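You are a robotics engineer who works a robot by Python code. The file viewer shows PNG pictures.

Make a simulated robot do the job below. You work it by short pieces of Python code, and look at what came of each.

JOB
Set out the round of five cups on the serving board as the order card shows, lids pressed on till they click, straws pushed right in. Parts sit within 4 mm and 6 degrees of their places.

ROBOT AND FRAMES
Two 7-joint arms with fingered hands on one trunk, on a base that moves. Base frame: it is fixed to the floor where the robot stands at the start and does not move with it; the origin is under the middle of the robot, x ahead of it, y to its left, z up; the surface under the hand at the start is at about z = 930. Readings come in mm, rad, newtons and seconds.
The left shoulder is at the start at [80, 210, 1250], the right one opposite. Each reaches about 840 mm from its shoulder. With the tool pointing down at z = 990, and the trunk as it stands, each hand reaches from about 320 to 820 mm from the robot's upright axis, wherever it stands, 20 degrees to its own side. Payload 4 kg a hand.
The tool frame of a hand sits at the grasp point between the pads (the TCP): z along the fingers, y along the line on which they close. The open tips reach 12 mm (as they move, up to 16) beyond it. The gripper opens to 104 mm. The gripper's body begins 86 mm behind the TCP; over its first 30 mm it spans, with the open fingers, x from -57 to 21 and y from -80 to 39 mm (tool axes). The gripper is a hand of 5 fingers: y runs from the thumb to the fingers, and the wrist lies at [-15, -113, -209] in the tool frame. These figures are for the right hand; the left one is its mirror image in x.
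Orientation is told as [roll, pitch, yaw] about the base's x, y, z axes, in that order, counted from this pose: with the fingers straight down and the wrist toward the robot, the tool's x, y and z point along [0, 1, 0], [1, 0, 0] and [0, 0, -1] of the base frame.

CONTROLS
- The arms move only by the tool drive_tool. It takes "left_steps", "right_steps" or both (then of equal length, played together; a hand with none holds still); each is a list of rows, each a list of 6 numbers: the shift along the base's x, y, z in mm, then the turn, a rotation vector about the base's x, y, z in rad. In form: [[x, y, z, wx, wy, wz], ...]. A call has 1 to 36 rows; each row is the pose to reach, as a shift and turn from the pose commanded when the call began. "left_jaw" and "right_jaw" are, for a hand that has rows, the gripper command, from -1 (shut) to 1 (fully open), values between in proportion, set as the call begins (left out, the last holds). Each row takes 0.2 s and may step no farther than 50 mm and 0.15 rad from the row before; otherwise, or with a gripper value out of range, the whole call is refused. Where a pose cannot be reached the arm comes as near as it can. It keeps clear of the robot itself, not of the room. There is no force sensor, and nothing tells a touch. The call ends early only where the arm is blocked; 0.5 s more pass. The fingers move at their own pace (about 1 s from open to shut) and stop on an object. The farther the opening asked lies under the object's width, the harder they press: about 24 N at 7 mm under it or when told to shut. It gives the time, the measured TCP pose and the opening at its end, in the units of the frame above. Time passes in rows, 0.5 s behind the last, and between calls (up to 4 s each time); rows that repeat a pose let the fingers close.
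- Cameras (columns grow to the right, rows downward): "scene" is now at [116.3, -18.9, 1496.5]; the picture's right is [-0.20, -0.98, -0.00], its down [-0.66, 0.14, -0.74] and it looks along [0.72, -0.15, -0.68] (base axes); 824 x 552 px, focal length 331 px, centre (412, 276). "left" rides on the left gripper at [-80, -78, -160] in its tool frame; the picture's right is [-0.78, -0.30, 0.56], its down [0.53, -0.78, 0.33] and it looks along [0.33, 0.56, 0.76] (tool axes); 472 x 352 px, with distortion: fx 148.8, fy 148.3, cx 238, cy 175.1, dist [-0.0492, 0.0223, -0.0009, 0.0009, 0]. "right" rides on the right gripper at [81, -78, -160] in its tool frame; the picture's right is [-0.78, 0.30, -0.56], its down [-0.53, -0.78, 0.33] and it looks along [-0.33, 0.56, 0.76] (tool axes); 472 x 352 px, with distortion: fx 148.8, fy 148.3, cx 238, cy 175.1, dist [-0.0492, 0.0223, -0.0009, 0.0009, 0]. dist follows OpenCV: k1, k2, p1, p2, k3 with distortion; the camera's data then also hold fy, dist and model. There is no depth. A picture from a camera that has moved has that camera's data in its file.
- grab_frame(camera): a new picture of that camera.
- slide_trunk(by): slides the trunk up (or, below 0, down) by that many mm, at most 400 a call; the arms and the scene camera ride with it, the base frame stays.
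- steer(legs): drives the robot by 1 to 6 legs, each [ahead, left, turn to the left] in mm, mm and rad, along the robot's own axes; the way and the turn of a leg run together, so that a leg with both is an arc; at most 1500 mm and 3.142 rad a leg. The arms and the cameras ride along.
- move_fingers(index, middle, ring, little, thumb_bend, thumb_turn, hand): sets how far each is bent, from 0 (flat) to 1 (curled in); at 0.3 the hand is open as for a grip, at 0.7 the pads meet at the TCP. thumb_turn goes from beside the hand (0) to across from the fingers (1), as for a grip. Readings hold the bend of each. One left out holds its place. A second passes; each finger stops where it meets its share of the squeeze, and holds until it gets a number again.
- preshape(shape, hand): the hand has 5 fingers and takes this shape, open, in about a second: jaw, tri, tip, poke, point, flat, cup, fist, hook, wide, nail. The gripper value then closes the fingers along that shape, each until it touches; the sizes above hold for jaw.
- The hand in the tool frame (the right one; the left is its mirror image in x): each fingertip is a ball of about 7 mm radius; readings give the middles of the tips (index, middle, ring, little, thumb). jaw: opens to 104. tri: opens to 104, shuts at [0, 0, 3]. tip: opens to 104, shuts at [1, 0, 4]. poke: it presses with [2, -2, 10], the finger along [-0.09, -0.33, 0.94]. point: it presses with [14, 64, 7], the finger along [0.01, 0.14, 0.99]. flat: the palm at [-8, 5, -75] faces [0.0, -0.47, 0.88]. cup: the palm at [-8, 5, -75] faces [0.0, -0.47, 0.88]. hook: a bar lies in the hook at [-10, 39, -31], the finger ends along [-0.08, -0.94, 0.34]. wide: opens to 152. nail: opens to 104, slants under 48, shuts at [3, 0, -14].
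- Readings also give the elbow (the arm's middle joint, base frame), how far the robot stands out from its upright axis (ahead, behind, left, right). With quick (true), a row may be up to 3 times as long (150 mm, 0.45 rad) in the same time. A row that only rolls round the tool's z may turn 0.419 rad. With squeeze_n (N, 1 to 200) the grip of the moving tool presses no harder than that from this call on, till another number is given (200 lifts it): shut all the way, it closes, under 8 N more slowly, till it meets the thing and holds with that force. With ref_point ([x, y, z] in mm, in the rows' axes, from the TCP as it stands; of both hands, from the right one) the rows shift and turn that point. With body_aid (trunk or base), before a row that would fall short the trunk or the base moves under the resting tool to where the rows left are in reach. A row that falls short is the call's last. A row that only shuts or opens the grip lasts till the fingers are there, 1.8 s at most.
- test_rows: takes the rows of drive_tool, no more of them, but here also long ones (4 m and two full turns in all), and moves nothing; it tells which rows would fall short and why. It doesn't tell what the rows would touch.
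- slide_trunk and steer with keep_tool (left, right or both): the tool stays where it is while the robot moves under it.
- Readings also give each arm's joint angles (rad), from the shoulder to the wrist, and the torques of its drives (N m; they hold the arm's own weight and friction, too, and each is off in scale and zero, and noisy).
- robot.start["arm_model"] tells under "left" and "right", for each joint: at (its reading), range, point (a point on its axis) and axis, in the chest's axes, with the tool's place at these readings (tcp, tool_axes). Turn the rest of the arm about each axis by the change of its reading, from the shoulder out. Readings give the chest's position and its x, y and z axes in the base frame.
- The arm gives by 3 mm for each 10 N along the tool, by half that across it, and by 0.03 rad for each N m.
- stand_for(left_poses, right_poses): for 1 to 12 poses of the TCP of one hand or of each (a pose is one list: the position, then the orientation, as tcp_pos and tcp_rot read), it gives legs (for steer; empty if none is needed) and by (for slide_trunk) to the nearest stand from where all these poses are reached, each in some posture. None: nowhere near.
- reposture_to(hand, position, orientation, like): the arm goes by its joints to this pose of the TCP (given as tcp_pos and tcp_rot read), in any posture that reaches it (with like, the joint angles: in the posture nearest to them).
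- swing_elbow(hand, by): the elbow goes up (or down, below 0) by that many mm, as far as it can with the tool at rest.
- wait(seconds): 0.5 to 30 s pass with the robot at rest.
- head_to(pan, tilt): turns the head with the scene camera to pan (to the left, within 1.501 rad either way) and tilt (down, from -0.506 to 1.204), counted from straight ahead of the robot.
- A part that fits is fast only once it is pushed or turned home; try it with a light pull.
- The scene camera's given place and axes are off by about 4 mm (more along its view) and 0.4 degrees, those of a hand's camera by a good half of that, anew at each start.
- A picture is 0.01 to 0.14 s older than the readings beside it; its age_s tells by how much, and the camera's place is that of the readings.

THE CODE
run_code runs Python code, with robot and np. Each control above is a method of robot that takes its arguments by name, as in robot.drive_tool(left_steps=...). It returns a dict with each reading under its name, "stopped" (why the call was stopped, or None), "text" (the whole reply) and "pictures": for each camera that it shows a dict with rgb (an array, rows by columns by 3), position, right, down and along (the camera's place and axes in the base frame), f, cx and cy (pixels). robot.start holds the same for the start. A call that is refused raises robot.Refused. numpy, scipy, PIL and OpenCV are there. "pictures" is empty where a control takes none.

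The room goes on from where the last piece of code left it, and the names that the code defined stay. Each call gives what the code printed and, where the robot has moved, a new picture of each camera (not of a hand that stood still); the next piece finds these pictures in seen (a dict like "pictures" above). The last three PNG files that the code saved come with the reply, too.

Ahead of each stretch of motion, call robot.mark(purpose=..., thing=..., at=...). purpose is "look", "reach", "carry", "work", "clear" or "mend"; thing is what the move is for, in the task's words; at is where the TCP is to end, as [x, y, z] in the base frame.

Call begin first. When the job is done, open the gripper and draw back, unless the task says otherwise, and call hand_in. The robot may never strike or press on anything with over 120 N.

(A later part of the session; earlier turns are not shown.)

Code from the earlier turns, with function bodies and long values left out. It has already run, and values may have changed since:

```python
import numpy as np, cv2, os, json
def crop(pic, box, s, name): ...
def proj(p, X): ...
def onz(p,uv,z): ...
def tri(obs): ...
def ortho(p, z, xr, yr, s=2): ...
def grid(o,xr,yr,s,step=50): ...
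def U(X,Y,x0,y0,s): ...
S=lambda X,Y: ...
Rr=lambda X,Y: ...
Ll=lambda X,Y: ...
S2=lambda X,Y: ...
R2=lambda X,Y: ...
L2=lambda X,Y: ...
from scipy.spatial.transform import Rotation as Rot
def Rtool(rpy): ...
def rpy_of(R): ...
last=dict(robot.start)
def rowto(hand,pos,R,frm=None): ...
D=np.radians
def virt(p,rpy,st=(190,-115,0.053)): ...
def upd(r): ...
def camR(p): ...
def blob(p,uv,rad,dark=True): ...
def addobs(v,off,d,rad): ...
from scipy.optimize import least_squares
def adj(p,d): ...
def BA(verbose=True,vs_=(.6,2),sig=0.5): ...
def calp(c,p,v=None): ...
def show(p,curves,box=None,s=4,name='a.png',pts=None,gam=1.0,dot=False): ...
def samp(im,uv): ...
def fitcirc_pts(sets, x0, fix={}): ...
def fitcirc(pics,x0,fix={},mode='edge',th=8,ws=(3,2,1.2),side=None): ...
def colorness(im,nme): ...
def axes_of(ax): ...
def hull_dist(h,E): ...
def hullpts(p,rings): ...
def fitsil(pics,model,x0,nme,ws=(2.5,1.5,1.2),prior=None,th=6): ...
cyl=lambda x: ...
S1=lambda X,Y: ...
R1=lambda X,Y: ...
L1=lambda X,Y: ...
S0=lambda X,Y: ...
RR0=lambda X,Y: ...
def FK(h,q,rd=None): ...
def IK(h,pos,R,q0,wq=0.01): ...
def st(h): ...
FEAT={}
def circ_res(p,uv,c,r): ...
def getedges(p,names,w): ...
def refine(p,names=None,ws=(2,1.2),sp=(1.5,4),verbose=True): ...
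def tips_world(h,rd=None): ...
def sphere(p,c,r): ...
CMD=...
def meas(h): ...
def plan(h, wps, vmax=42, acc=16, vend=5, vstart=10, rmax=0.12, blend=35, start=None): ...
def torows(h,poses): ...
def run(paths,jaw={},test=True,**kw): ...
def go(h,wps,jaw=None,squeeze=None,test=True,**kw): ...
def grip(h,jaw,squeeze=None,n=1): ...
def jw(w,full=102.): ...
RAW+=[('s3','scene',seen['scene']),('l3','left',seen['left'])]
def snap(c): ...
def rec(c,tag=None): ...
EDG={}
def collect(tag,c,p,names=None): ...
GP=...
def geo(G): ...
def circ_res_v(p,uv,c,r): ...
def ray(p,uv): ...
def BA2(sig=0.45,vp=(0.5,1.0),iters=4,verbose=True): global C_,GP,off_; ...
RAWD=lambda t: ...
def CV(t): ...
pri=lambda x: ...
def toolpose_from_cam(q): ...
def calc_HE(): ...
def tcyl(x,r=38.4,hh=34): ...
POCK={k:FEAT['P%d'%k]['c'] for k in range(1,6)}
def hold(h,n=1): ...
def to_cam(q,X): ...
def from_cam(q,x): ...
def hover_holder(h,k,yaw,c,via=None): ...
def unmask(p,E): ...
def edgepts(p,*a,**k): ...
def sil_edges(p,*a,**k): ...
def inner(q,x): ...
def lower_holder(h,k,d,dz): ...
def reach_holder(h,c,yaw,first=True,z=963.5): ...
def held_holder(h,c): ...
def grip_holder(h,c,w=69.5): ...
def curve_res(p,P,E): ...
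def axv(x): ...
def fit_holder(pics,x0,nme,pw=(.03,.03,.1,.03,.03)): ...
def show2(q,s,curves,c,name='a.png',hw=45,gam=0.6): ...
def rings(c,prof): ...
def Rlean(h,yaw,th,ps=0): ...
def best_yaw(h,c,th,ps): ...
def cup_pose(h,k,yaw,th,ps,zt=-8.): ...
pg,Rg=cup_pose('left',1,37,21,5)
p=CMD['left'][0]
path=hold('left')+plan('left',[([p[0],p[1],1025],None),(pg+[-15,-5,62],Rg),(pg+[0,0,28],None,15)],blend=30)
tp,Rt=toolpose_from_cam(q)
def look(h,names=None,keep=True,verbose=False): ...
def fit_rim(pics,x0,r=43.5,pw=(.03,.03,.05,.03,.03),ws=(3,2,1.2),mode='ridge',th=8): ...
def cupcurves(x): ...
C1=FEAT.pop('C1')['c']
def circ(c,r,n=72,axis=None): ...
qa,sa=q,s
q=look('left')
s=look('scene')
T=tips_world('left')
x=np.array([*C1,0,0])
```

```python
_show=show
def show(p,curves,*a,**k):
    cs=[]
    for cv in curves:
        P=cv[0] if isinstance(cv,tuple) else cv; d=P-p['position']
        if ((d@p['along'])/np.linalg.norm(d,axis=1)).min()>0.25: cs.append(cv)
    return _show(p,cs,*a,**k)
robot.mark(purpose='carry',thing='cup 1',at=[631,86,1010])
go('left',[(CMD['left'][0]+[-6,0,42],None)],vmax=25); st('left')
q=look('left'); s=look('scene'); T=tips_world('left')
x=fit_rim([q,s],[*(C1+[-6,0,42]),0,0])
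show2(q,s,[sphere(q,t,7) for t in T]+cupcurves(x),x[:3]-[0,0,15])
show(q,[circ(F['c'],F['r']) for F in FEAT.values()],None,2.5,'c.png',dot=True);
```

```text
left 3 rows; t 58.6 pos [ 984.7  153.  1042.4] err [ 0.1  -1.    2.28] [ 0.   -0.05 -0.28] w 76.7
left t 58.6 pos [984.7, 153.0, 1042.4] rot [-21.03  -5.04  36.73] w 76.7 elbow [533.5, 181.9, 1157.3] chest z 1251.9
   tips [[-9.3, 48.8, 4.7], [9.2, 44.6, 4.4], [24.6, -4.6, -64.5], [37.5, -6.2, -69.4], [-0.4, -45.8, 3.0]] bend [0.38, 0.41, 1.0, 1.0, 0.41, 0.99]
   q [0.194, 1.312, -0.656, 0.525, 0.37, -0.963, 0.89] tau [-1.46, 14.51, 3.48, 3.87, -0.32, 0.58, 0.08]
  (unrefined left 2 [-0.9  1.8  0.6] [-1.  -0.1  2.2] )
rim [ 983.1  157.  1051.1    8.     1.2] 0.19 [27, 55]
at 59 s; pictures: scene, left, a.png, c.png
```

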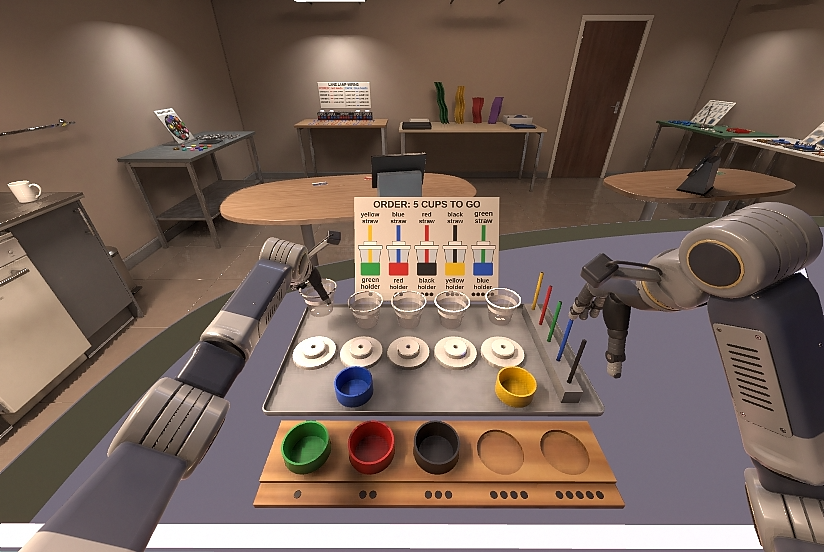

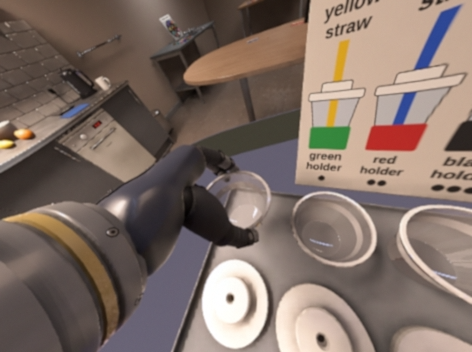

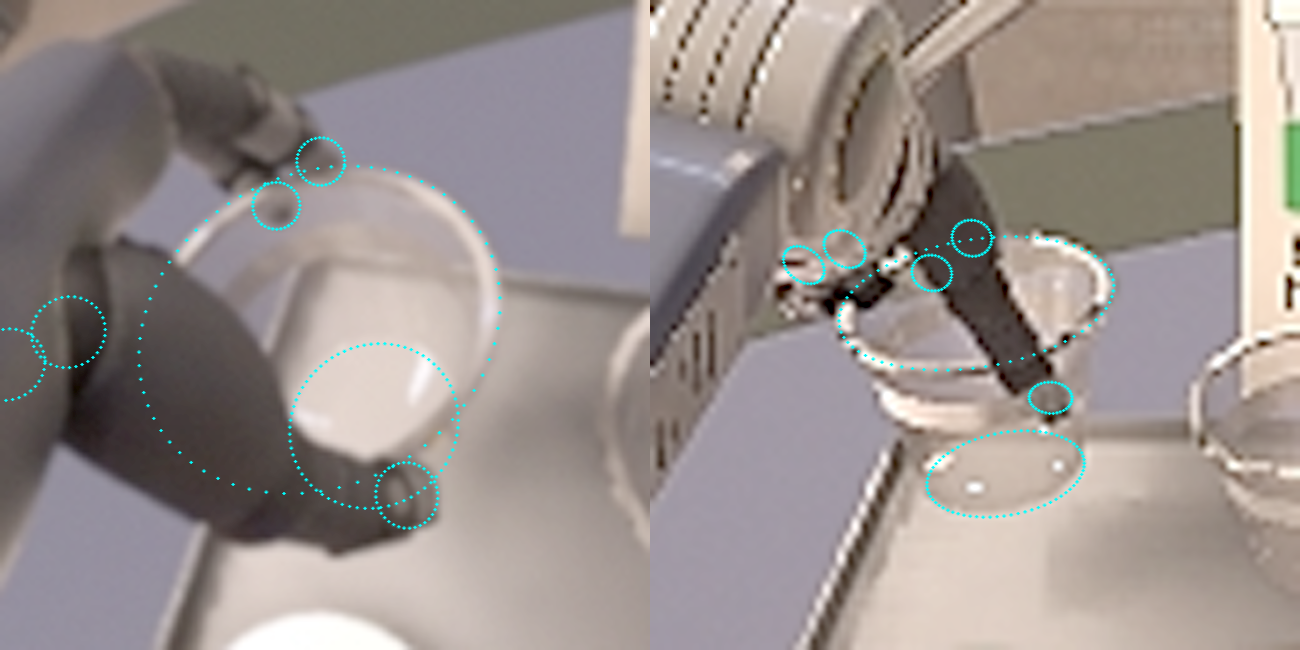

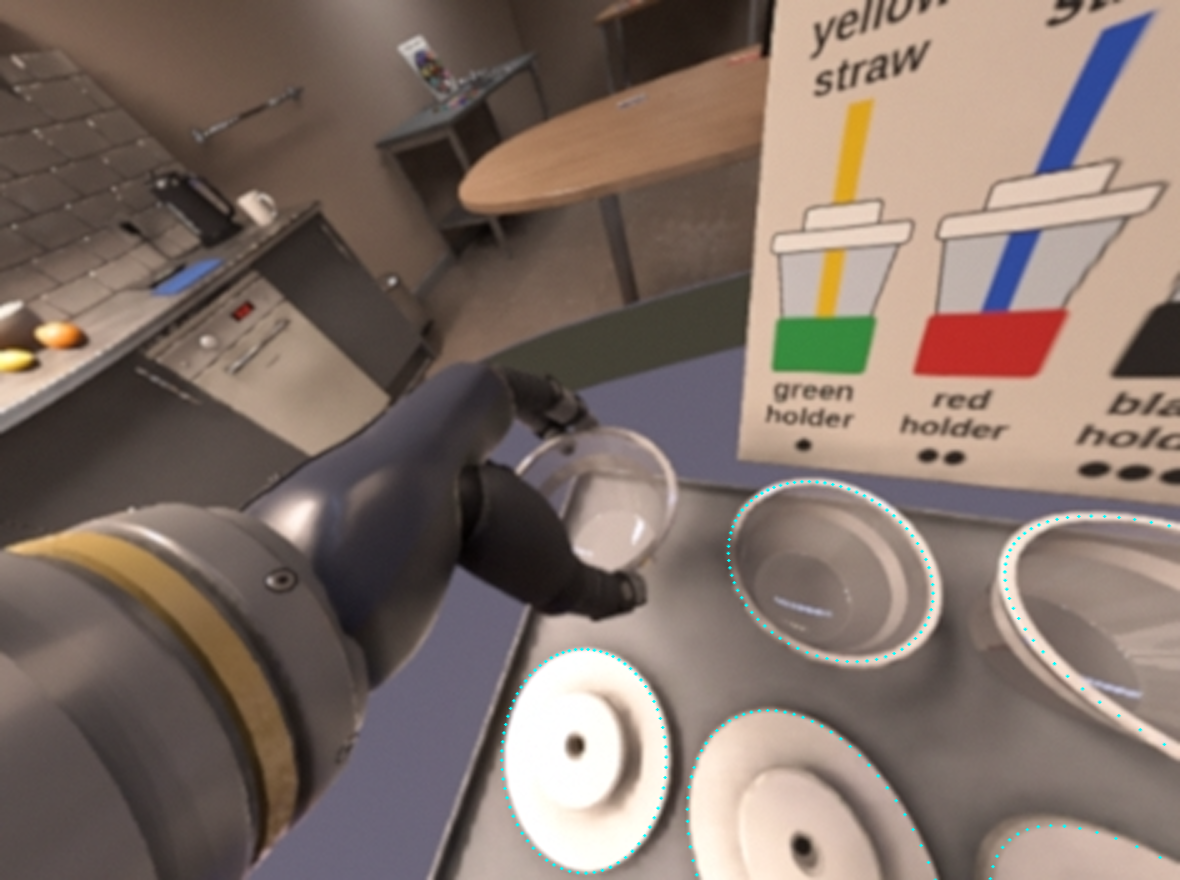

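```python
HOLD={1:np.array([629.3,87.5]),2:np.array([635.9,-24.2]),3:np.array([641.4,-136.2])}
def inhand(h,x):
    p,R=meas(h); return R.T@(np.array(x[:3])-p),R.T@axv(x)
def pose_for(off,R,target): return np.array(target,float)-R@off
def predict(h,ih):
    p,R=meas(h); a=R@ih[1]; return np.r_[p+R@ih[0],100*a[0]/a[2],100*a[1]/a[2]]
ih=inhand('left',x); print(ih)
Rn=Rlean('left',15,21,7)
t=pose_for(ih[0],Rn,[*HOLD[1],1060])
qq,e=IK('left',t,Rn,np.array([0.9,0.6,-1.1,2.0,0.4,-1.6,0.3]))
with np.printoptions(precision=2): print(qq,e,FK('left',qq)[2][[3,5]],Rn@ih[1])
p=CMD['left'][0]
go('left',[(p+[-40,-5,28],None),(t+[25,5,18],Rn),(t,None,12)],vmax=36,acc=10,blend=30); st('left')
q=look('left'); s=look('scene'); T=tips_world('left'); x0=predict('left',ih); print(x0)
x=fit_rim([q,s],x0); print('bottom',x[:3]-71.5*axv(x))
show2(q,s,cupcurves(x)+[(circ([*HOLD[1],978.7],35.5),(255,255,0))],x[:3]-[0,0,30],hw=60)
```

```text
(array([ 0.8,  1.9, -9.5]), array([-0.4,  0.2, -0.9]))
[ 0.91  0.5  -0.92  2.26  0.43 -1.64  0.68] 0.003109304400549893 [[ 321.05  218.73  982.14]
 [ 475.29  134.   1225.97]] [ 0.05 -0.03  1.  ]
left 15 rows; t 62.9 pos [ 628.3   84.9 1051. ] err [-1.24  1.65 -0.28] [-0.19 -0.04 -0.13] w 75.0
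left t 62.9 pos [628.3, 84.9, 1051.0] rot [-21.2   -6.99  14.9 ] w 75.0 elbow [322.9, 212.5, 978.0] chest z 1249.3
   tips [[-9.2, 46.2, 3.4], [9.0, 46.1, 4.7], [24.9, -6.8, -57.6], [36.2, -8.6, -64.0], [-1.1, -47.6, 2.3]] bend [0.39, 0.4, 0.97, 0.98, 0.42, 0.98]
   q [0.878, 0.483, -0.853, 2.265, 0.436, -1.67, 0.654] tau [-1.4, 3.96, 2.97, 1.94, -0.23, 0.7, 0.04]
[ 628.1   89.2 1059.7    4.5   -2.5]
rim [ 625.4   90.2 1063.2    2.8   -2.7] 0.08 [24, 24]
bottom [623.3  92.1 991.7]
at 63 s; pictures: scene, left, a.png
```

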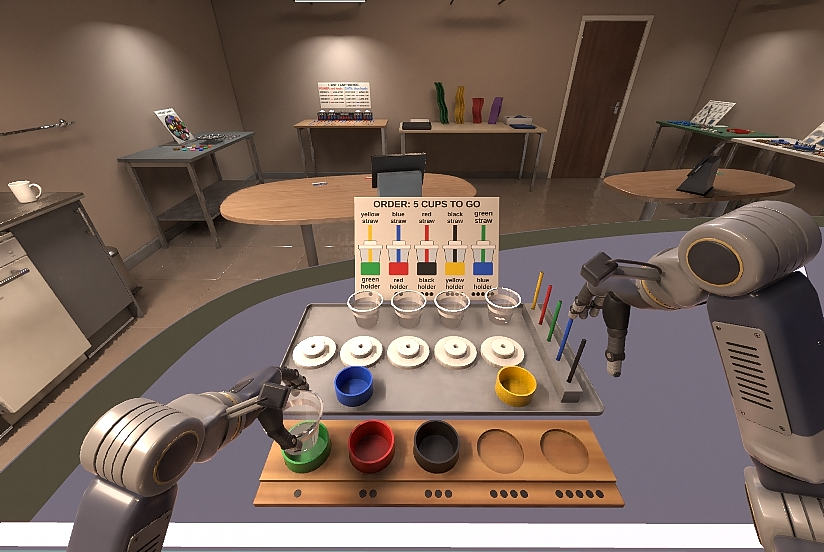

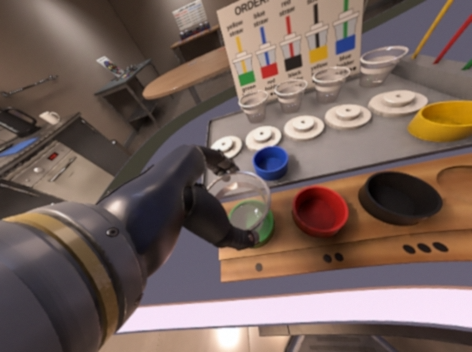

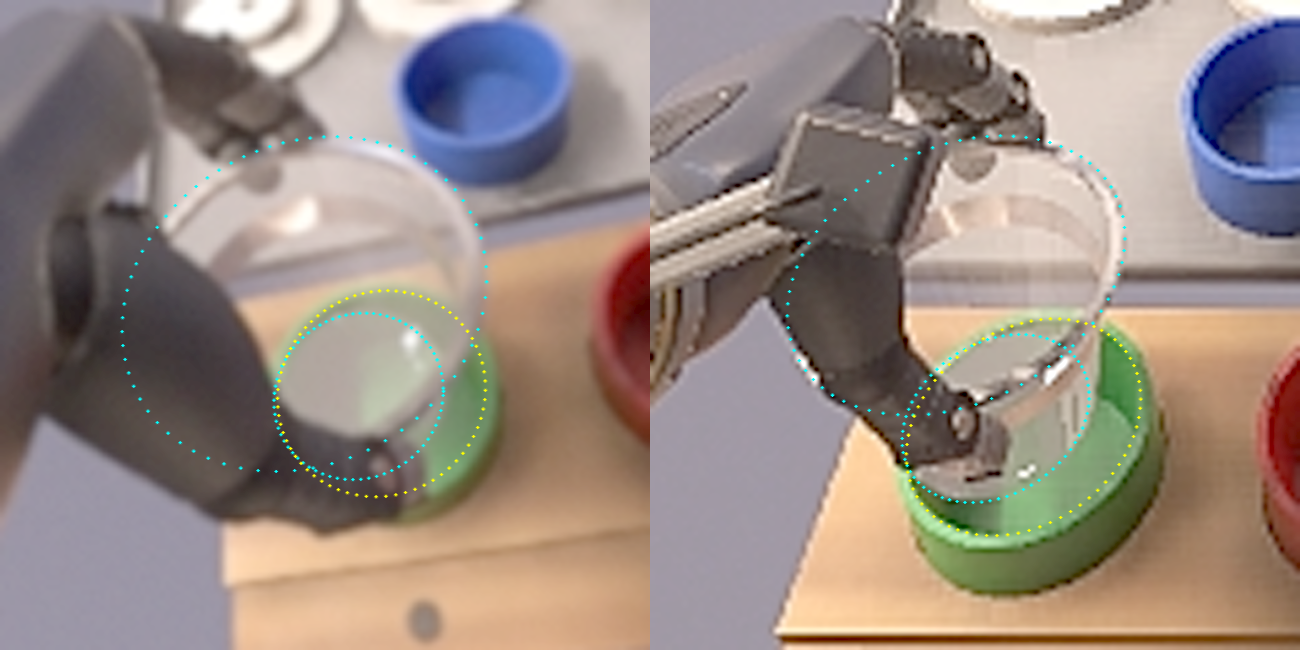

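```python
print('holder floor',fitcirc([CV('s13'),CV('s12'),CV('r1'),CV('l2'),CV('l10')],[784.3,-302,938,35.5],fix={0:784.3,1:-302,3:35.5},side=(-1,-0.4),th=4,ws=(2,1.5,1)))
def align_cmd(h,x,target,level=1.0):
    # command pose that takes the held thing (point x[:3], axis axv(x)) to target, upright
    a=axv(x); v=np.cross(a,[0,0,1.])*level; Rc=Rot.from_rotvec(v).as_matrix(); p,R=CMD[h]
    return np.array(target,float)+Rc@(p-np.array(x[:3])),Rc@R
xe=np.r_[0.7*x[:3]+0.3*x0[:3],x[3:]]
t1,R1_=align_cmd('left',xe,[*HOLD[1],1048]); t2,_=align_cmd('left',xe,[*HOLD[1],1016.5])
go('left',[(t1,R1_),(t2,None)],vmax=12,blend=5); st('left')
q=look('left'); s=look('scene')
x=fit_rim([q,s],[*HOLD[1],1017.5,0,0]); print('bottom',x[:3]-71.5*axv(x))
show2(q,s,cupcurves(x)+[(circ([*HOLD[1],978.7],38.3),(255,255,0))],x[:3]-[0,0,30],hw=60)
```

```text
holder floor (array([ 784.3, -302. ,  938.2,   35.5]), np.float64(0.46), 55)
left 4 rows; t 64.2 pos [ 631.8   79.7 1007.8] err [-1.17 -0.89  1.87] [ 0.02  0.34 -0.23] w 75.1
left t 64.2 pos [631.8, 79.7, 1007.8] rot [-22.8   -7.85  15.01] w 75.1 elbow [269.8, 155.1, 954.1] chest z 1249.4
   tips [[-9.2, 46.2, 3.4], [9.6, 44.9, 4.1], [24.8, -6.4, -59.4], [36.6, -7.0, -65.8], [-1.4, -45.4, 4.1]] bend [0.39, 0.41, 0.98, 0.99, 0.42, 0.98]
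   q [0.97, 0.22, -0.922, 2.227, 0.316, -1.478, 0.463] tau [-1.93, 2.84, 2.12, 2.19, 0.02, 0.36, 0.07]
rim [ 629.5   86.4 1017.8   -1.9    0.1] 0.11 [26, 31]
bottom [630.8  86.4 946.4]
at 64 s; pictures: scene, left, a.png
```

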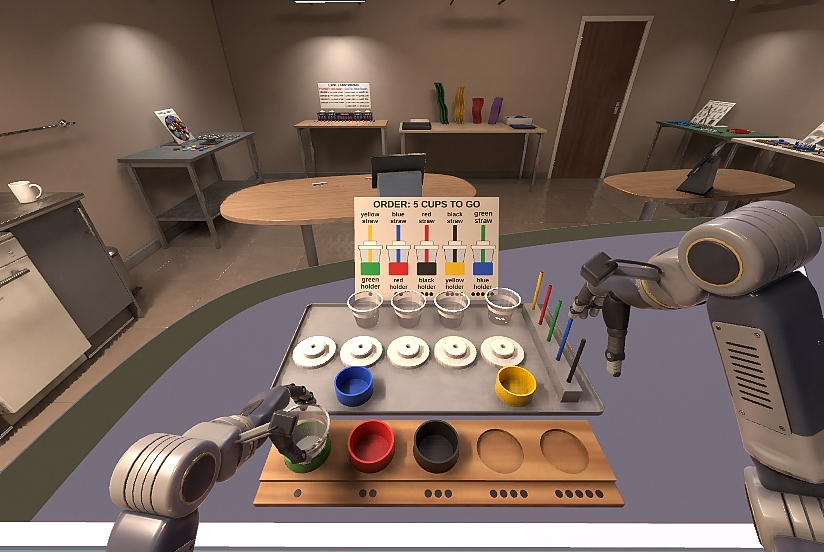

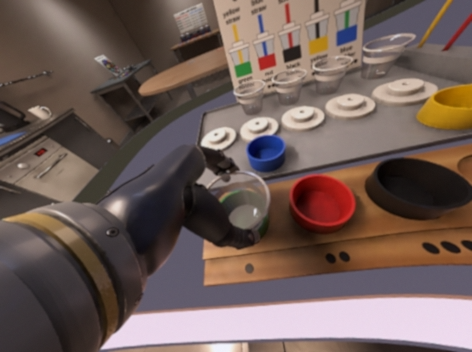

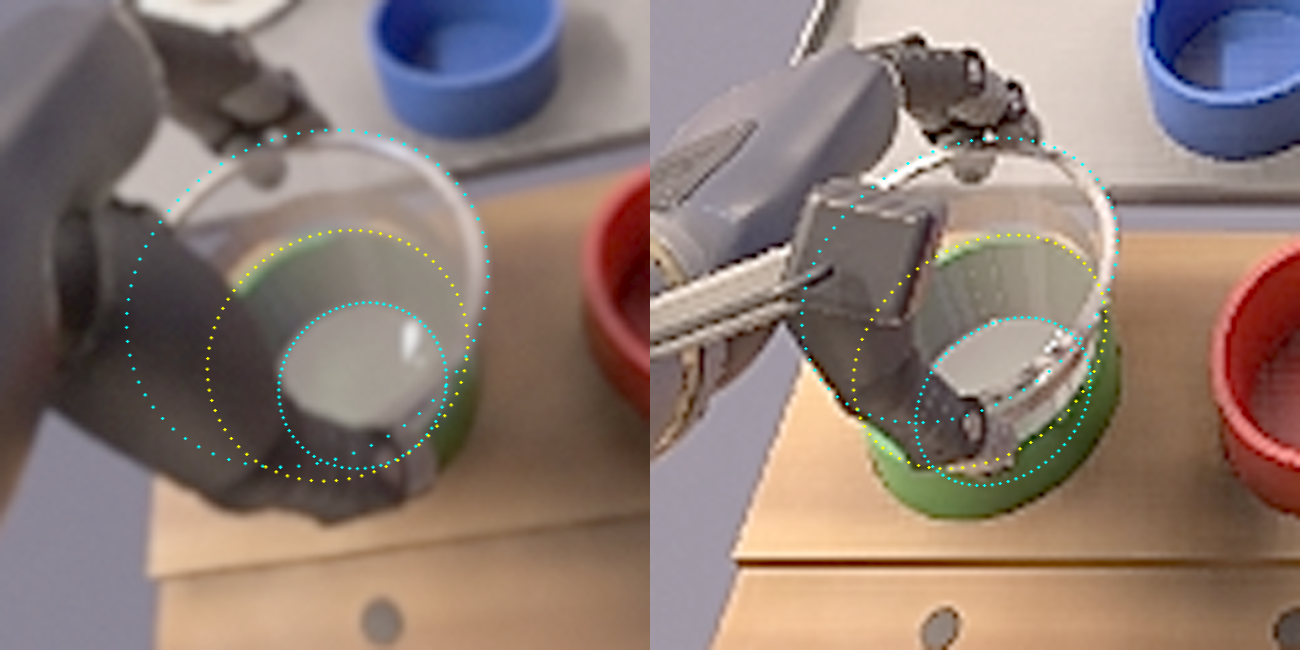

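```python
def reach_cup(h,k,yaw,th,ps,up=1062,dp=(0,0,0)):
    pg,Rg=cup_pose(h,k,yaw,th,ps); pg=pg+dp
    robot.mark(purpose='reach',thing='cup %d'%k,at=[float(v) for v in pg])
    p=CMD[h][0]
    path=hold(h)+plan(h,[([p[0],p[1],up],None),(pg+[-6,0,62],Rg),(pg,None,16)],blend=24)
    run({h:path},{h:1}); c=FEAT.pop('C%d'%k)['c']; CUP0[k]=c
    q=look(h); s=look('scene'); x=fit_rim([q,s],[*c,0,0],pw=(.03,.03,1,.5,.5)); print('in tool',inhand(h,x)[0],'model',inhand(h,[*c,0,0])[0],last[h+'_joint angles'])
    show2(q,s,[sphere(q,t,7) for t in tips_world(h)]+cupcurves(np.r_[c,0,0]),c); return q,s
CUP0={1:C1}
q,s=reach_cup('left',2,31,22,6)
CUPB={}; CUPB[1]=fit_rim([s],[*HOLD[1],1017.7,0,0],pw=(.03,.03,1,.5,.5))
show(s,cupcurves(CUPB[1])+[circ([*HOLD[1],978.7],38.3)],(250,380,400,490),7,'b.png',dot=True);
```

```text
left 17 rows; t 69.8 pos [994.4  42.  999.1] err [-1.63 -0.64  0.41] [-0.03  0.16 -0.11] w 101.9
  (unrefined left 3 [-0.3  8.3  1.4] [-27.3   4.  -12.9] )
rim [ 995.4   43.2 1008.2    0.1    7. ] 0.38 [22, 53]
in tool [-2.8  2.4 -8.4] model [-0.   1.6 -7.3] [-0.002, 1.283, -0.668, 0.407, 0.312, -0.826, 0.974]
rim [ 631.3   87.1 1017.6    0.6   -0.4] 0.1 [70]
at 70 s; pictures: scene, left, a.png, b.png
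```

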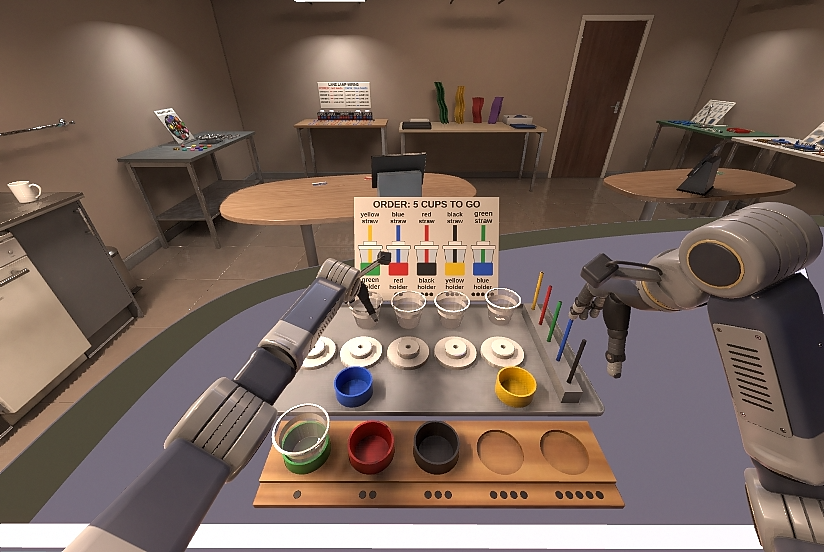

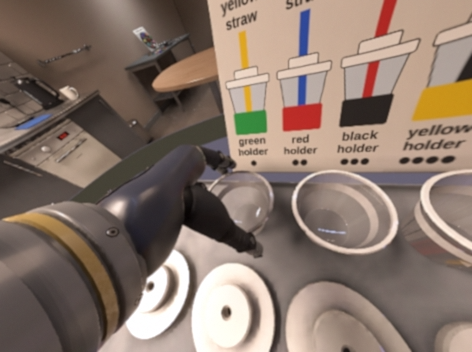

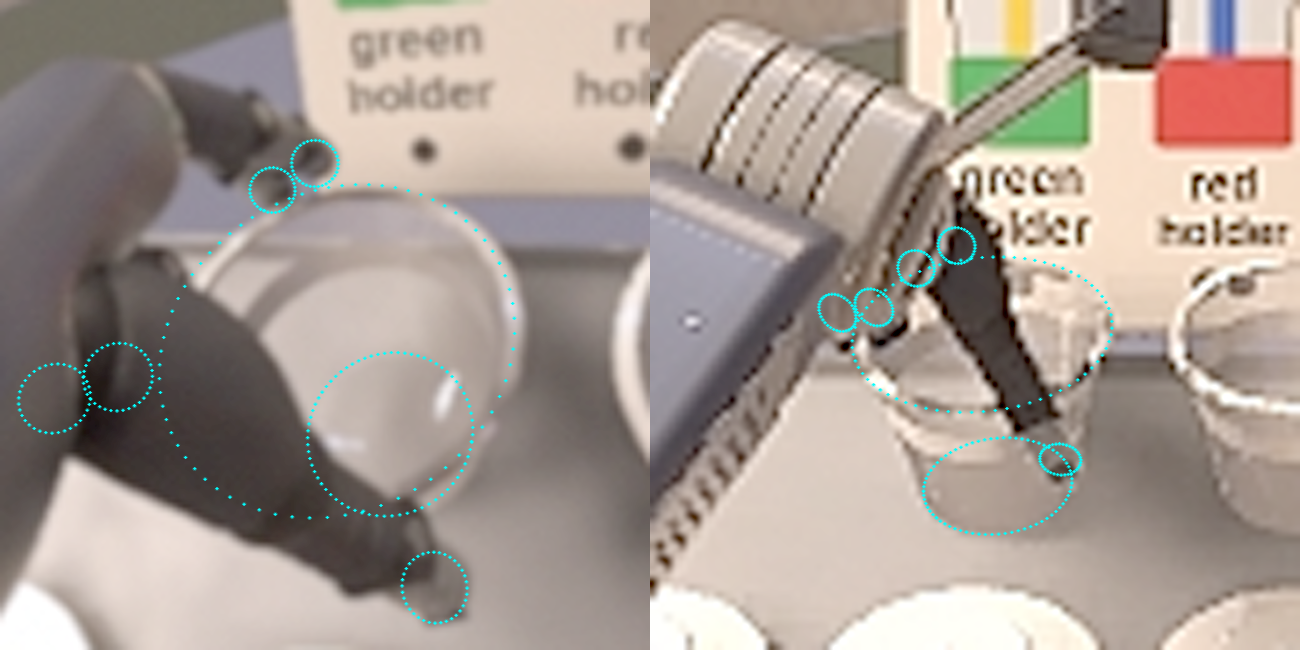

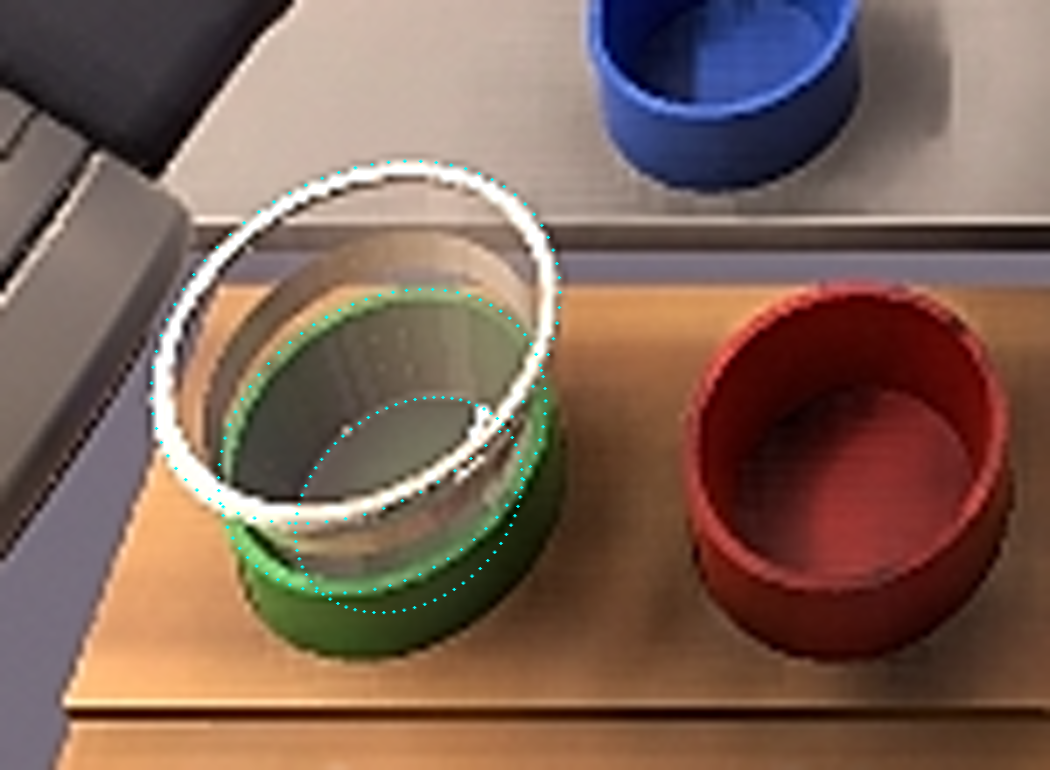

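```python
def grip_cup(h,k,w=75):
    grip(h,jw(w),8); st(h); c=CUP0[k]
    q=look(h); s=look('scene'); x=fit_rim([q,s],[*c,0,0],pw=(.1,.1,.3,.1,.1)); T=tips_world(h)
    show2(q,s,[sphere(q,t,7) for t in T]+cupcurves(np.r_[c,0,0]),c,'b.png')
    tp=np.array(last[h+'_fingertips']); gap=(tp[0,1]+tp[1,1])/2-tp[4,1]
    if not (91<gap<101) or np.linalg.norm(x[:2]-c[:2])>5: raise RuntimeError('grip %.1f'%gap)
def hover_cup(h,k,kp,Rn,ih0=None):
    ih0=ih0 or ih
    t=pose_for(ih0[0],Rn,[*HOLD[kp],1062]); p=CMD[h][0]
    robot.mark(purpose='carry',thing='cup %d'%k,at=[float(v) for v in t-[0,0,44]])
    go(h,[(p+[-4,0,45],None,22),(p+[-45,0,92],None),(t+[25,0,26],Rn),(t,None,12)],vmax=38,acc=10,blend=25); st(h)
    q=look(h); s=look('scene'); x0=predict(h,ih0); print('pred',x0)
    x=fit_rim([q,s],x0,pw=(.05,.05,.1,.03,.03),ws=(4,3,2,1.2)); print('bottom',x[:3]-71.5*axv(x),'holder',HOLD[kp])
    show2(q,s,cupcurves(x)+[(circ([*HOLD[kp],978.7],35.5),(255,255,0))],x[:3]-[0,0,30],hw=60); return x
ih=(np.array([1.5,0.5,-11.]),ih[1])
grip_cup('left',2)
x=hover_cup('left',2,2,Rlean('left',10,22,7.5))
```

```text
left 1 rows; t 70.7 pos [994.4  42.  999.3] err [-1.63 -0.64  0.61] [-0.03  0.16 -0.11] w 81.7
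left t 70.7 pos [994.4, 42.0, 999.3] rot [-21.94  -5.84  30.88] w 81.7 elbow [540.5, 128.9, 1150.8] chest z 1251.1
   tips [[-9.6, 50.7, 4.2], [9.2, 47.7, 3.6], [24.5, -7.1, -56.8], [36.1, -8.7, -63.8], [0.1, -47.2, 3.1]] bend [0.37, 0.38, 0.96, 0.98, 0.4, 0.99]
   q [-0.002, 1.283, -0.667, 0.407, 0.312, -0.826, 0.974] tau [-1.41, 14.73, 2.8, 4.01, -0.33, 0.58, 0.07]
  (unrefined left 3 [-0.6  7.8  1.6] [-24.3   2.5 -11.8] )
rim [ 997.5   45.6 1004.3   -1.5    4.5] 0.24 [21, 46]
left 17 rows; t 75.1 pos [ 638.7  -30.3 1051.5] err [ 1.09 -0.8  -0.88] [0.11 0.36 0.05] w 78.8
left t 75.1 pos [638.7, -30.3, 1051.5] rot [-21.83  -7.16  10.03] w 78.8 elbow [381.7, 201.2, 997.1] chest z 1249.4
   tips [[-8.3, 47.4, 3.5], [9.2, 44.9, 3.6], [25.1, -4.7, -66.2], [36.4, -6.7, -70.4], [-0.2, -46.1, 3.0]] bend [0.38, 0.4, 1.0, 1.0, 0.4, 0.99]
   q [0.536, 0.595, -0.997, 2.196, 0.255, -1.66, 0.97] tau [-0.91, 4.93, 4.01, 2.21, -0.46, 0.64, 0.04]
pred [ 637.   -25.  1061.1    3.8   -1.8]
rim [ 636.7  -26.6 1061.9    6.2  -10.4] 0.12 [24, 38]
bottom [632.3 -19.2 990.9] holder [635.9 -24.2]
at 75 s; pictures: scene, left, b.png, a.png
```

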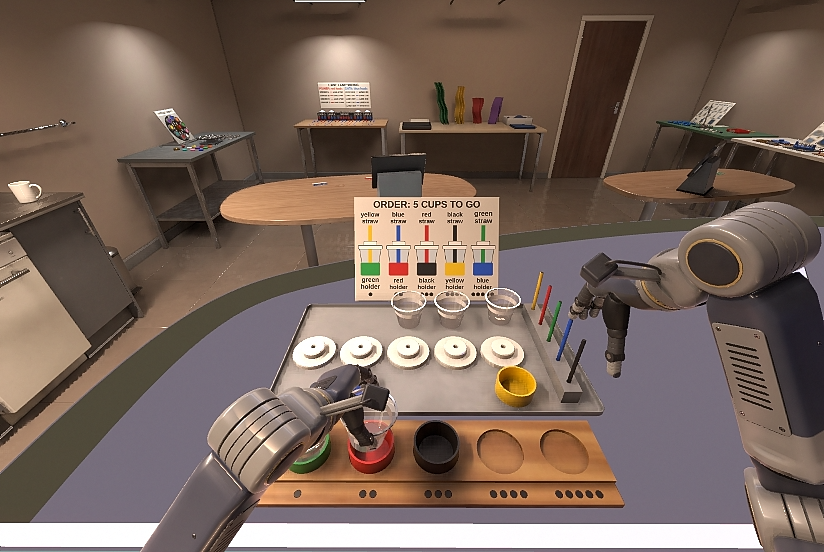

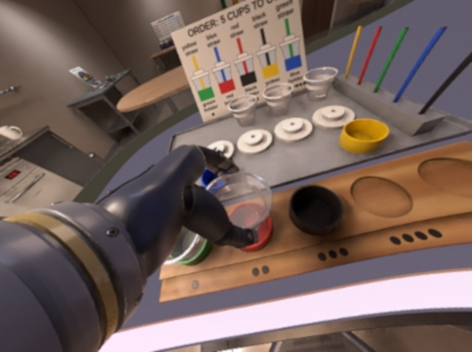

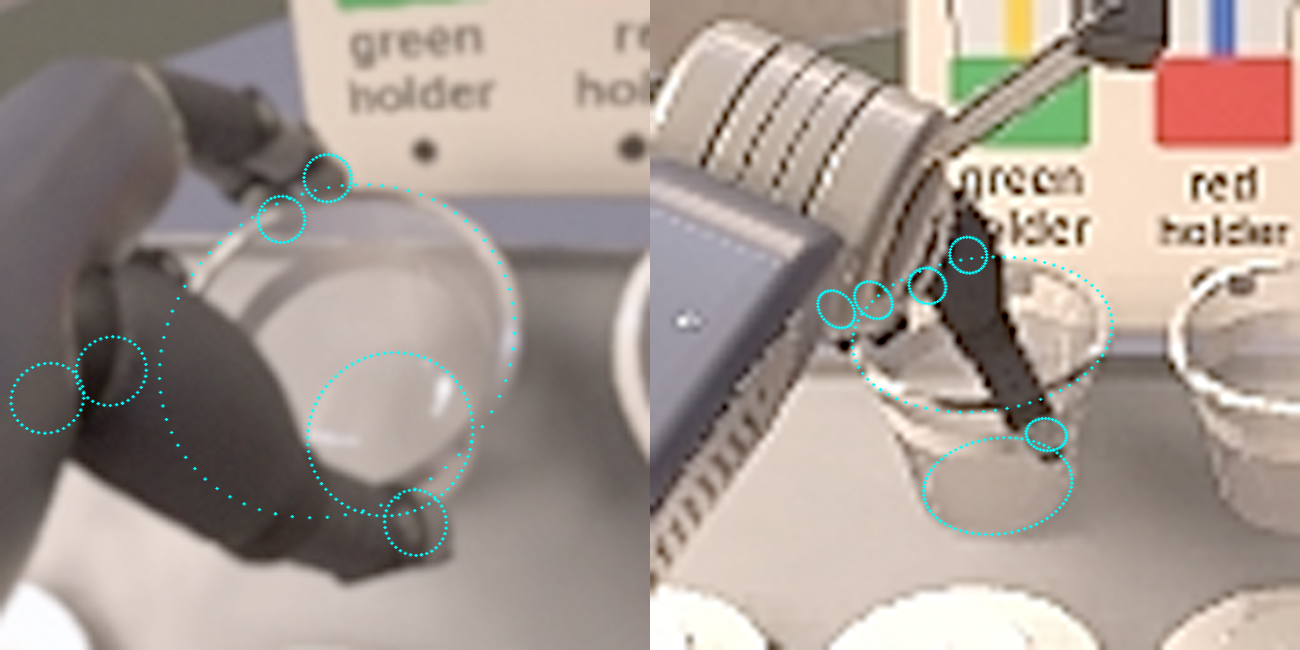

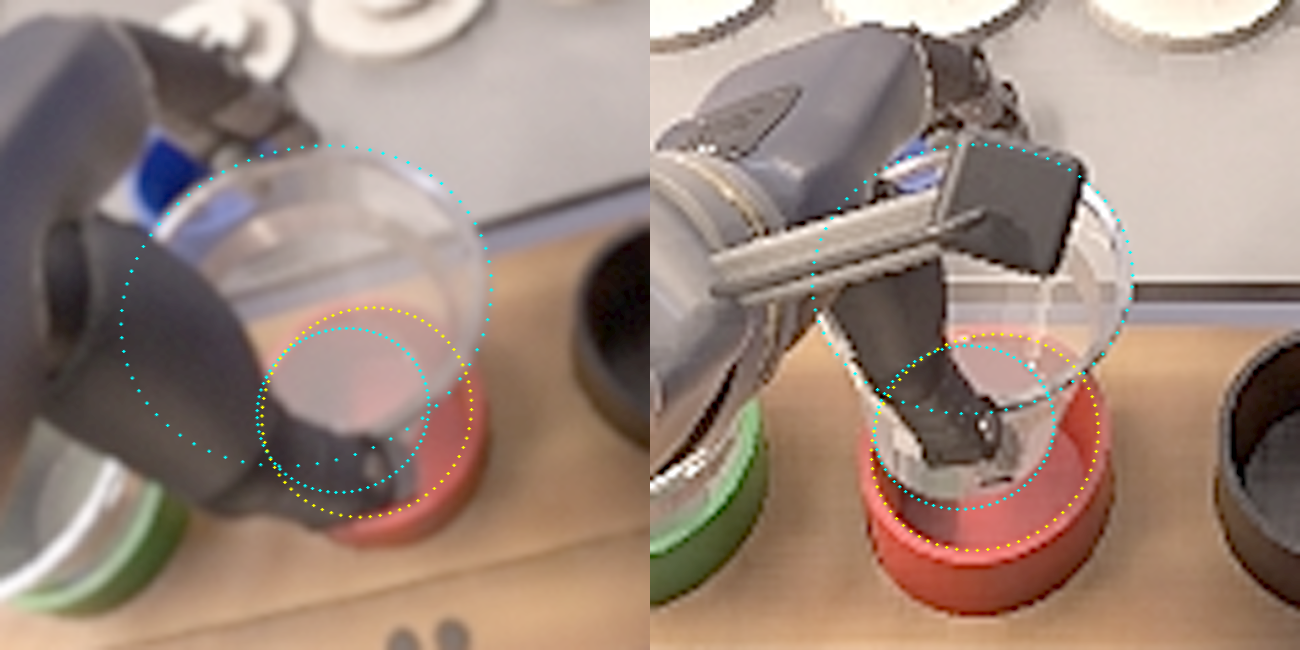

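```python
def lower_cup(h,kp,x,level=0.85,dyaw=0,zend=1016.5):
    t1,R1_=align_cmd(h,x,[*HOLD[kp],1056],level)
    Rz=Rot.from_euler('z',D(dyaw)).as_matrix(); c=np.array([*HOLD[kp],1056]); t1=c+Rz@(t1-c); R1_=Rz@R1_
    go(h,[(t1,R1_),(t1+[0,0,zend-1056],None,12)],vmax=30,blend=5); st(h)
    q=look(h); s=look('scene')
    x=fit_rim([q,s],[*HOLD[kp],1017.7,0,0],pw=(.05,.05,.1,.03,.03)); print('bottom',x[:3]-71.5*axv(x),HOLD[kp])
    show2(q,s,cupcurves(x)+[(circ([*HOLD[kp],978.7],38.3),(255,255,0))],x[:3]-[0,0,30],hw=60); return x
x=lower_cup('left',2,x+[0,0.7,0,0,0],0.8,12)
```

```text
left 7 rows; t 77.0 pos [ 639.3  -28.9 1009.7] err [ 1.19 -0.7   2.35] [0.11 0.03 0.05] w 78.9
left t 77.0 pos [639.3, -28.9, 1009.7] rot [-27.1   -9.45  22.8 ] w 78.9 elbow [304.3, 161.4, 958.4] chest z 1250.7
   tips [[-8.6, 49.1, 4.0], [9.2, 44.9, 3.6], [25.1, -4.7, -66.2], [36.4, -6.7, -70.4], [0.6, -45.1, 2.7]] bend [0.38, 0.4, 1.0, 1.0, 0.41, 0.99]
   q [0.644, 0.278, -1.187, 2.196, -0.152, -1.466, 1.066] tau [-2.16, 2.58, 2.19, 2.18, -0.16, 0.23, 0.05]
  (unrefined left 16 [-0.5  3.1  0.7] [ 0.   0.6 -0.1] )
rim [ 634.4  -25.1 1019.4   -3.5   10.5] 0.16 [15, 33]
bottom [636.9 -32.5 948.3] [635.9 -24.2]
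at 77 s; pictures: scene, left, a.png
```

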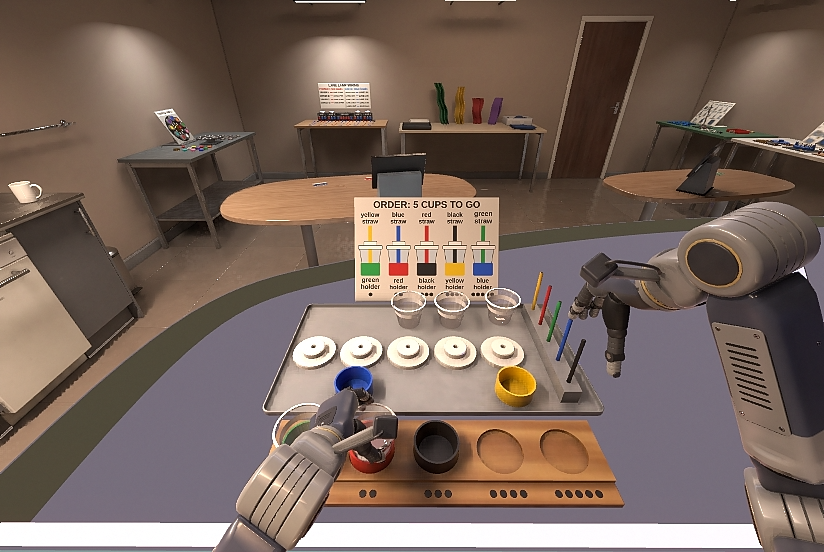

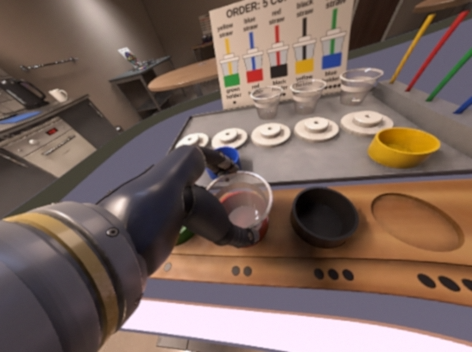

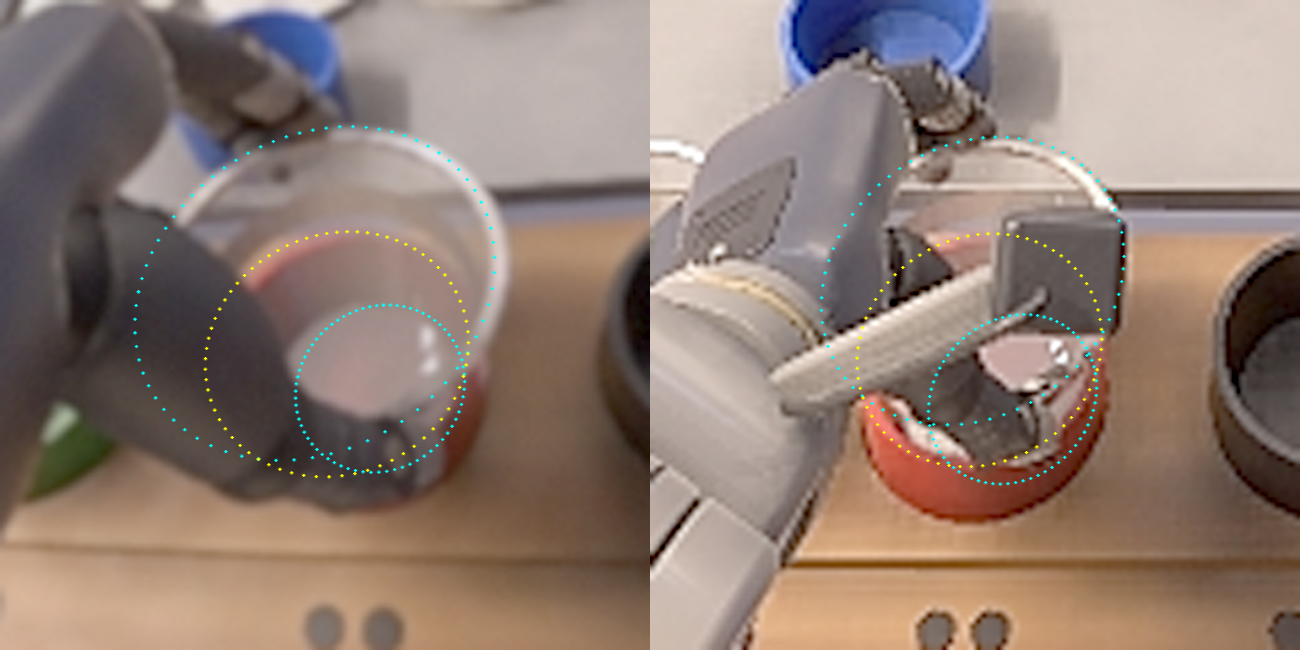

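```python
print([(t,len(v[2])) for t,v in EDG.items() if v[0]=='left'])
print([t for t,c,p in RAW if c=='left' and t not in EDG])
tag=[t for t,c,p in RAW if c=='left'][-1]; c,p=RAWD(tag)
qq=refine(calp('left',p),ws=(3,2,1.2),sp=(2,4)); EDG[tag]=('left',p,qq['E']); print(list(qq['E']))
# keep one scene view per head pose
for t in list(EDG):
    if EDG[t][0]=='scene' and int(t[1:])>19: del EDG[t]
BA2(); calc_HE()
```

```text
[('l0', 19), ('l1', 21), ('l2', 11), ('l10', 11), ('l15', 11), ('l16', 12), ('l18', 14), ('l20', 13), ('l22', 5), ('l24', 6), ('l25', 5), ('l27', 26), ('l28', 25), ('l30', 24), ('l32', 6), ('l34', 6), ('l36', 18), ('l38', 17), ('l50', 16), ('l52', 15), ('l58', 18)]
['l3', 'l40', 'l42', 'l44', 'l46', 'l48', 'l54', 'l56', 'l60']
refine left [-3.2  0.  -0.1 -0.6  0.1  0.3] med 0.11 569 16 sd [0.3 0.3 0.2 0.6 0.8 0.6]
['L1', 'L2', 'L3', 'C3', 'P4', 'L4', 'C4', 'L5', 'C5', 'd2a', 'd2b', 'd3a', 'd3b', 'd3c', 'd4a', 'd4b']
scene [  4.9   -7.07  -0.22 -12.87  -0.98   1.18  -0.44  -0.29   0.  ] [0.44 0.48 0.68 0.65 0.63 0.59]
left [ 2.3   2.86  0.36 -0.33  2.1   4.19 -0.46 -0.45 -0.07] [0.4  0.39 0.69 0.56 0.47 0.58]
right [ 3.77  0.96 -0.11  0.87  1.62  0.75 -0.37 -0.58  0.01] [0.67 0.6  0.73 0.93 0.96 0.9 ]
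{'bx': 642.4, 'by': -137.4, 'bz': 950.4, 'ba': 47.6, 'pr': 40.0, 'do': -66.9, 'dz': 943.8, 'dr': 5.8, 'ds': 16.0, 'lz': 945.8, 'lr': 49.6, 'cz': 1006.9, 'cr': 43.5, 'L1x': 873.9, 'L1y': 149.2, 'C1x': 989.6, 'C1y': 154.9, 'L2x': 879.2, 'L2y': 37.1, 'C2x': 995.5, 'C2y': 43.1, 'L3x': 884.5, 'L3y': -74.6, 'C3x': 1000.9, 'C3y': -68.6, 'L4x': 889.7, 'L4y': -186.5, 'C4x': 1006.0, 'C4y': -180.5, 'L5x': 894.9, 'L5y': -298.2, 'C5x': 1024.9, 'C5y': -313.6}
sd [0.5 0.4 0.6 0.7]
s0 [-0.3 -0.2  0.   0.1  0.  -0. ] 0.1
r0 [ 0.8 -0.4 -0.4 -0.2  0.2  1.1] 0.11
l0 [ 0.4  0.5 -0.2  1.1 -0.4  0.1] 0.1
s1 [-0.1  0.2 -0.4  0.  -0.2  0.2] 0.09
r1 [-0.5  0.5  0.4  0.3  0.  -1.1] 0.09
l1 [-0.2  0.   0.5 -0.5  0.3 -2.4] 0.11
s2 [-0.  -0.3  0.2 -0.3  0.   0. ] 0.09
l2 [-0.2 -0.2  0.4 -0.7  0.3  0.1] 0.09
l10 [0.4 0.1 0.3 0.9 1.8 0.2] 0.14
s11 [ 0.1 -0.2  0.2 -0.2 -0.   0.1] 0.1
s12 [-0.6 -0.2 -0.5 -0.1 -0.5 -0.4] 0.1
s13 [ 0.7  0.4 -0.8  0.1 -0.4  0.5] 0.11
s14 [ 0.1  0.   0.5 -0.1  0.4 -0.2] 0.1
l15 [ 0.2 -0.3  0.8  0.1 -0.3  0. ] 0.16
l16 [-0.1  0.1 -0.2  0.2  0.2  0.7] 0.13
s17 [ 0.2  0.1  0.3 -0.   0.4 -0.1] 0.1
l18 [-0.   0.2 -0.8  0.2 -0.7 -0.2] 0.14
s19 [ 0.2  0.1  0.6 -0.1  0.3 -0.1] 0.1
l20 [-0.1 -1.3  0.7  0.3 -1.3 -0.8] 0.13
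l22 [-0.6  0.3 -0.4 -0.4 -0.1 -0.1] 0.13
l24 [-0.6  0.3 -0.5 -0.4 -0.  -0.1] 0.11
l25 [-0.6  0.3 -0.5 -0.4 -0.1 -0.1] 0.11
l27 [ 1.1 -0.4 -0.1 -0.1 -0.7  0.5] 0.13
l28 [ 1.  -0.4 -0.1 -0.1 -0.6  0.6] 0.13
l30 [-0.  -0.3 -0.2 -0.2  0.1  0.7] 0.13
l32 [ 0.6  0.8  0.1 -0.5  0.1 -1. ] 0.18
l34 [ 0.5  0.8  0.4 -0.2  0.1 -0.9] 0.16
l36 [ 0.4  0.4 -0.   0.   0.   1.5] 0.14
l38 [-0.  -0.3  0.1  0.2 -0.1  0.8] 0.14
l50 [-0.3 -0.5  0.1  0.8 -0.1 -0.8] 0.13
l52 [-0.1 -0.3 -0.  -0.1  1.4  0.7] 0.14
l58 [ 0.3 -0.1 -0.5  0.2  0.5  0.5] 0.13
l60 [-1.7  0.4  0.3 -0.3 -0.1  0.3] 0.11
left 29 [ -81.6  -79.8 -158.3] [ -80.6  -80.4 -157.5]
right 2 [  78.4  -76.7 -161.2] [  77.4  -77.4 -161.9]
at 77 s; pictures: none, as the robot has not moved
```

```python
G=geo(GP); POCK={k:G['P%d'%k][0] for k in range(1,6)}
sh=np.array([1.2,-1.5])
for k in HOLD: HOLD[k]=HOLD[k]+sh
ZH=979.7; ZR=1018.6; ZT=971.6
def look(h,names=None,keep=True,verbose=False):
    p=rec(h); tag=RAW[-1][0]; q0=calp(h,p)
    try: q=refine(q0,names,sp=(0.8,1.5),verbose=verbose,ws=(2.5,1.5,1.2))
    except Exception as e: q=dict(q0); q['E']={}
    d=q['position']-q0['position']; a=Rot.from_matrix(camR(q)@camR(q0).T).as_rotvec(); n=len(q['E'])
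    if n<4 or (n<10 and (np.linalg.norm(d)>2.5 or np.linalg.norm(a)>0.007)):
        print('  (unrefined',h,n,d,a*1e3,')'); q=dict(q0); q['E']={}
    elif keep and h!='scene': EDG[tag]=(h,p,q['E'])
    q['tag']=tag; q['d']=d
    return q
def reach_cup(h,k,yaw,th,ps,up=1064,dp=(0,0,0),zt=-8.):
    pg,Rg=cup_pose(h,k,yaw,th,ps,zt); pg=pg+dp
    robot.mark(purpose='reach',thing='cup %d'%k,at=[float(v) for v in pg])
    p=CMD[h][0]
    path=hold(h)+plan(h,[([p[0],p[1],up],None),(pg+[-6,0,62],Rg),(pg,None,16)],blend=24)
    run({h:path},{h:1}); c=FEAT.pop('C%d'%k)['c']; CUP0[k]=c
    q=look(h); s=look('scene'); x=fit_rim([q,s],[*c,0,0],pw=(.03,.03,1,.5,.5)); print('in tool',inhand(h,x)[0],'model',inhand(h,[*c,0,0])[0],last[h+'_joint angles'])
    show2(q,s,[sphere(q,t,7) for t in tips_world(h)]+cupcurves(np.r_[c,0,0]),c); return q,s
d,yaw,p,w=best_yaw('left',FEAT['C3']['c'],27,9); print(d,yaw)
q,s=reach_cup('left',3,yaw,27,9,dp=(1,0,-0.5),zt=-9.5)
for k in (1,2): CUPB[k]=fit_rim([s],[*HOLD[k],ZR,0,0],pw=(.03,.03,1,.5,.5))
show(s,cupcurves(CUPB[1])+cupcurves(CUPB[2])+[circ([*HOLD[k],ZH],38.3) for k in (1,2,3)],(260,380,480,490),5,'b.png',dot=True);
```

```text
596.6235961785519 24
left 17 rows; t 85.7 pos [1008.   -72.9  998.3] err [ 3.16 -0.9   0.24] [ 0.03 -0.17 -0.23] w 98.0
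  (unrefined left 3 [-1.1 -1.5 -1.9] [ 6.7 -9.1  6.2] )
rim [1003.5  -68.3 1007.     0.2   -1.3] 0.21 [21, 42]
in tool [  1.3  -0.8 -10.7] model [  1.8  -3.3 -11.3] [-0.223, 1.36, -0.684, 0.152, 0.36, -0.588, 0.99]
rim [ 633.    85.8 1018.6   -0.2   -2.7] 0.14 [40]
rim [ 639.7  -27.  1018.5    0.3   -0.9] 0.09 [70]
at 87 s; pictures: scene, left, a.png, b.png
```

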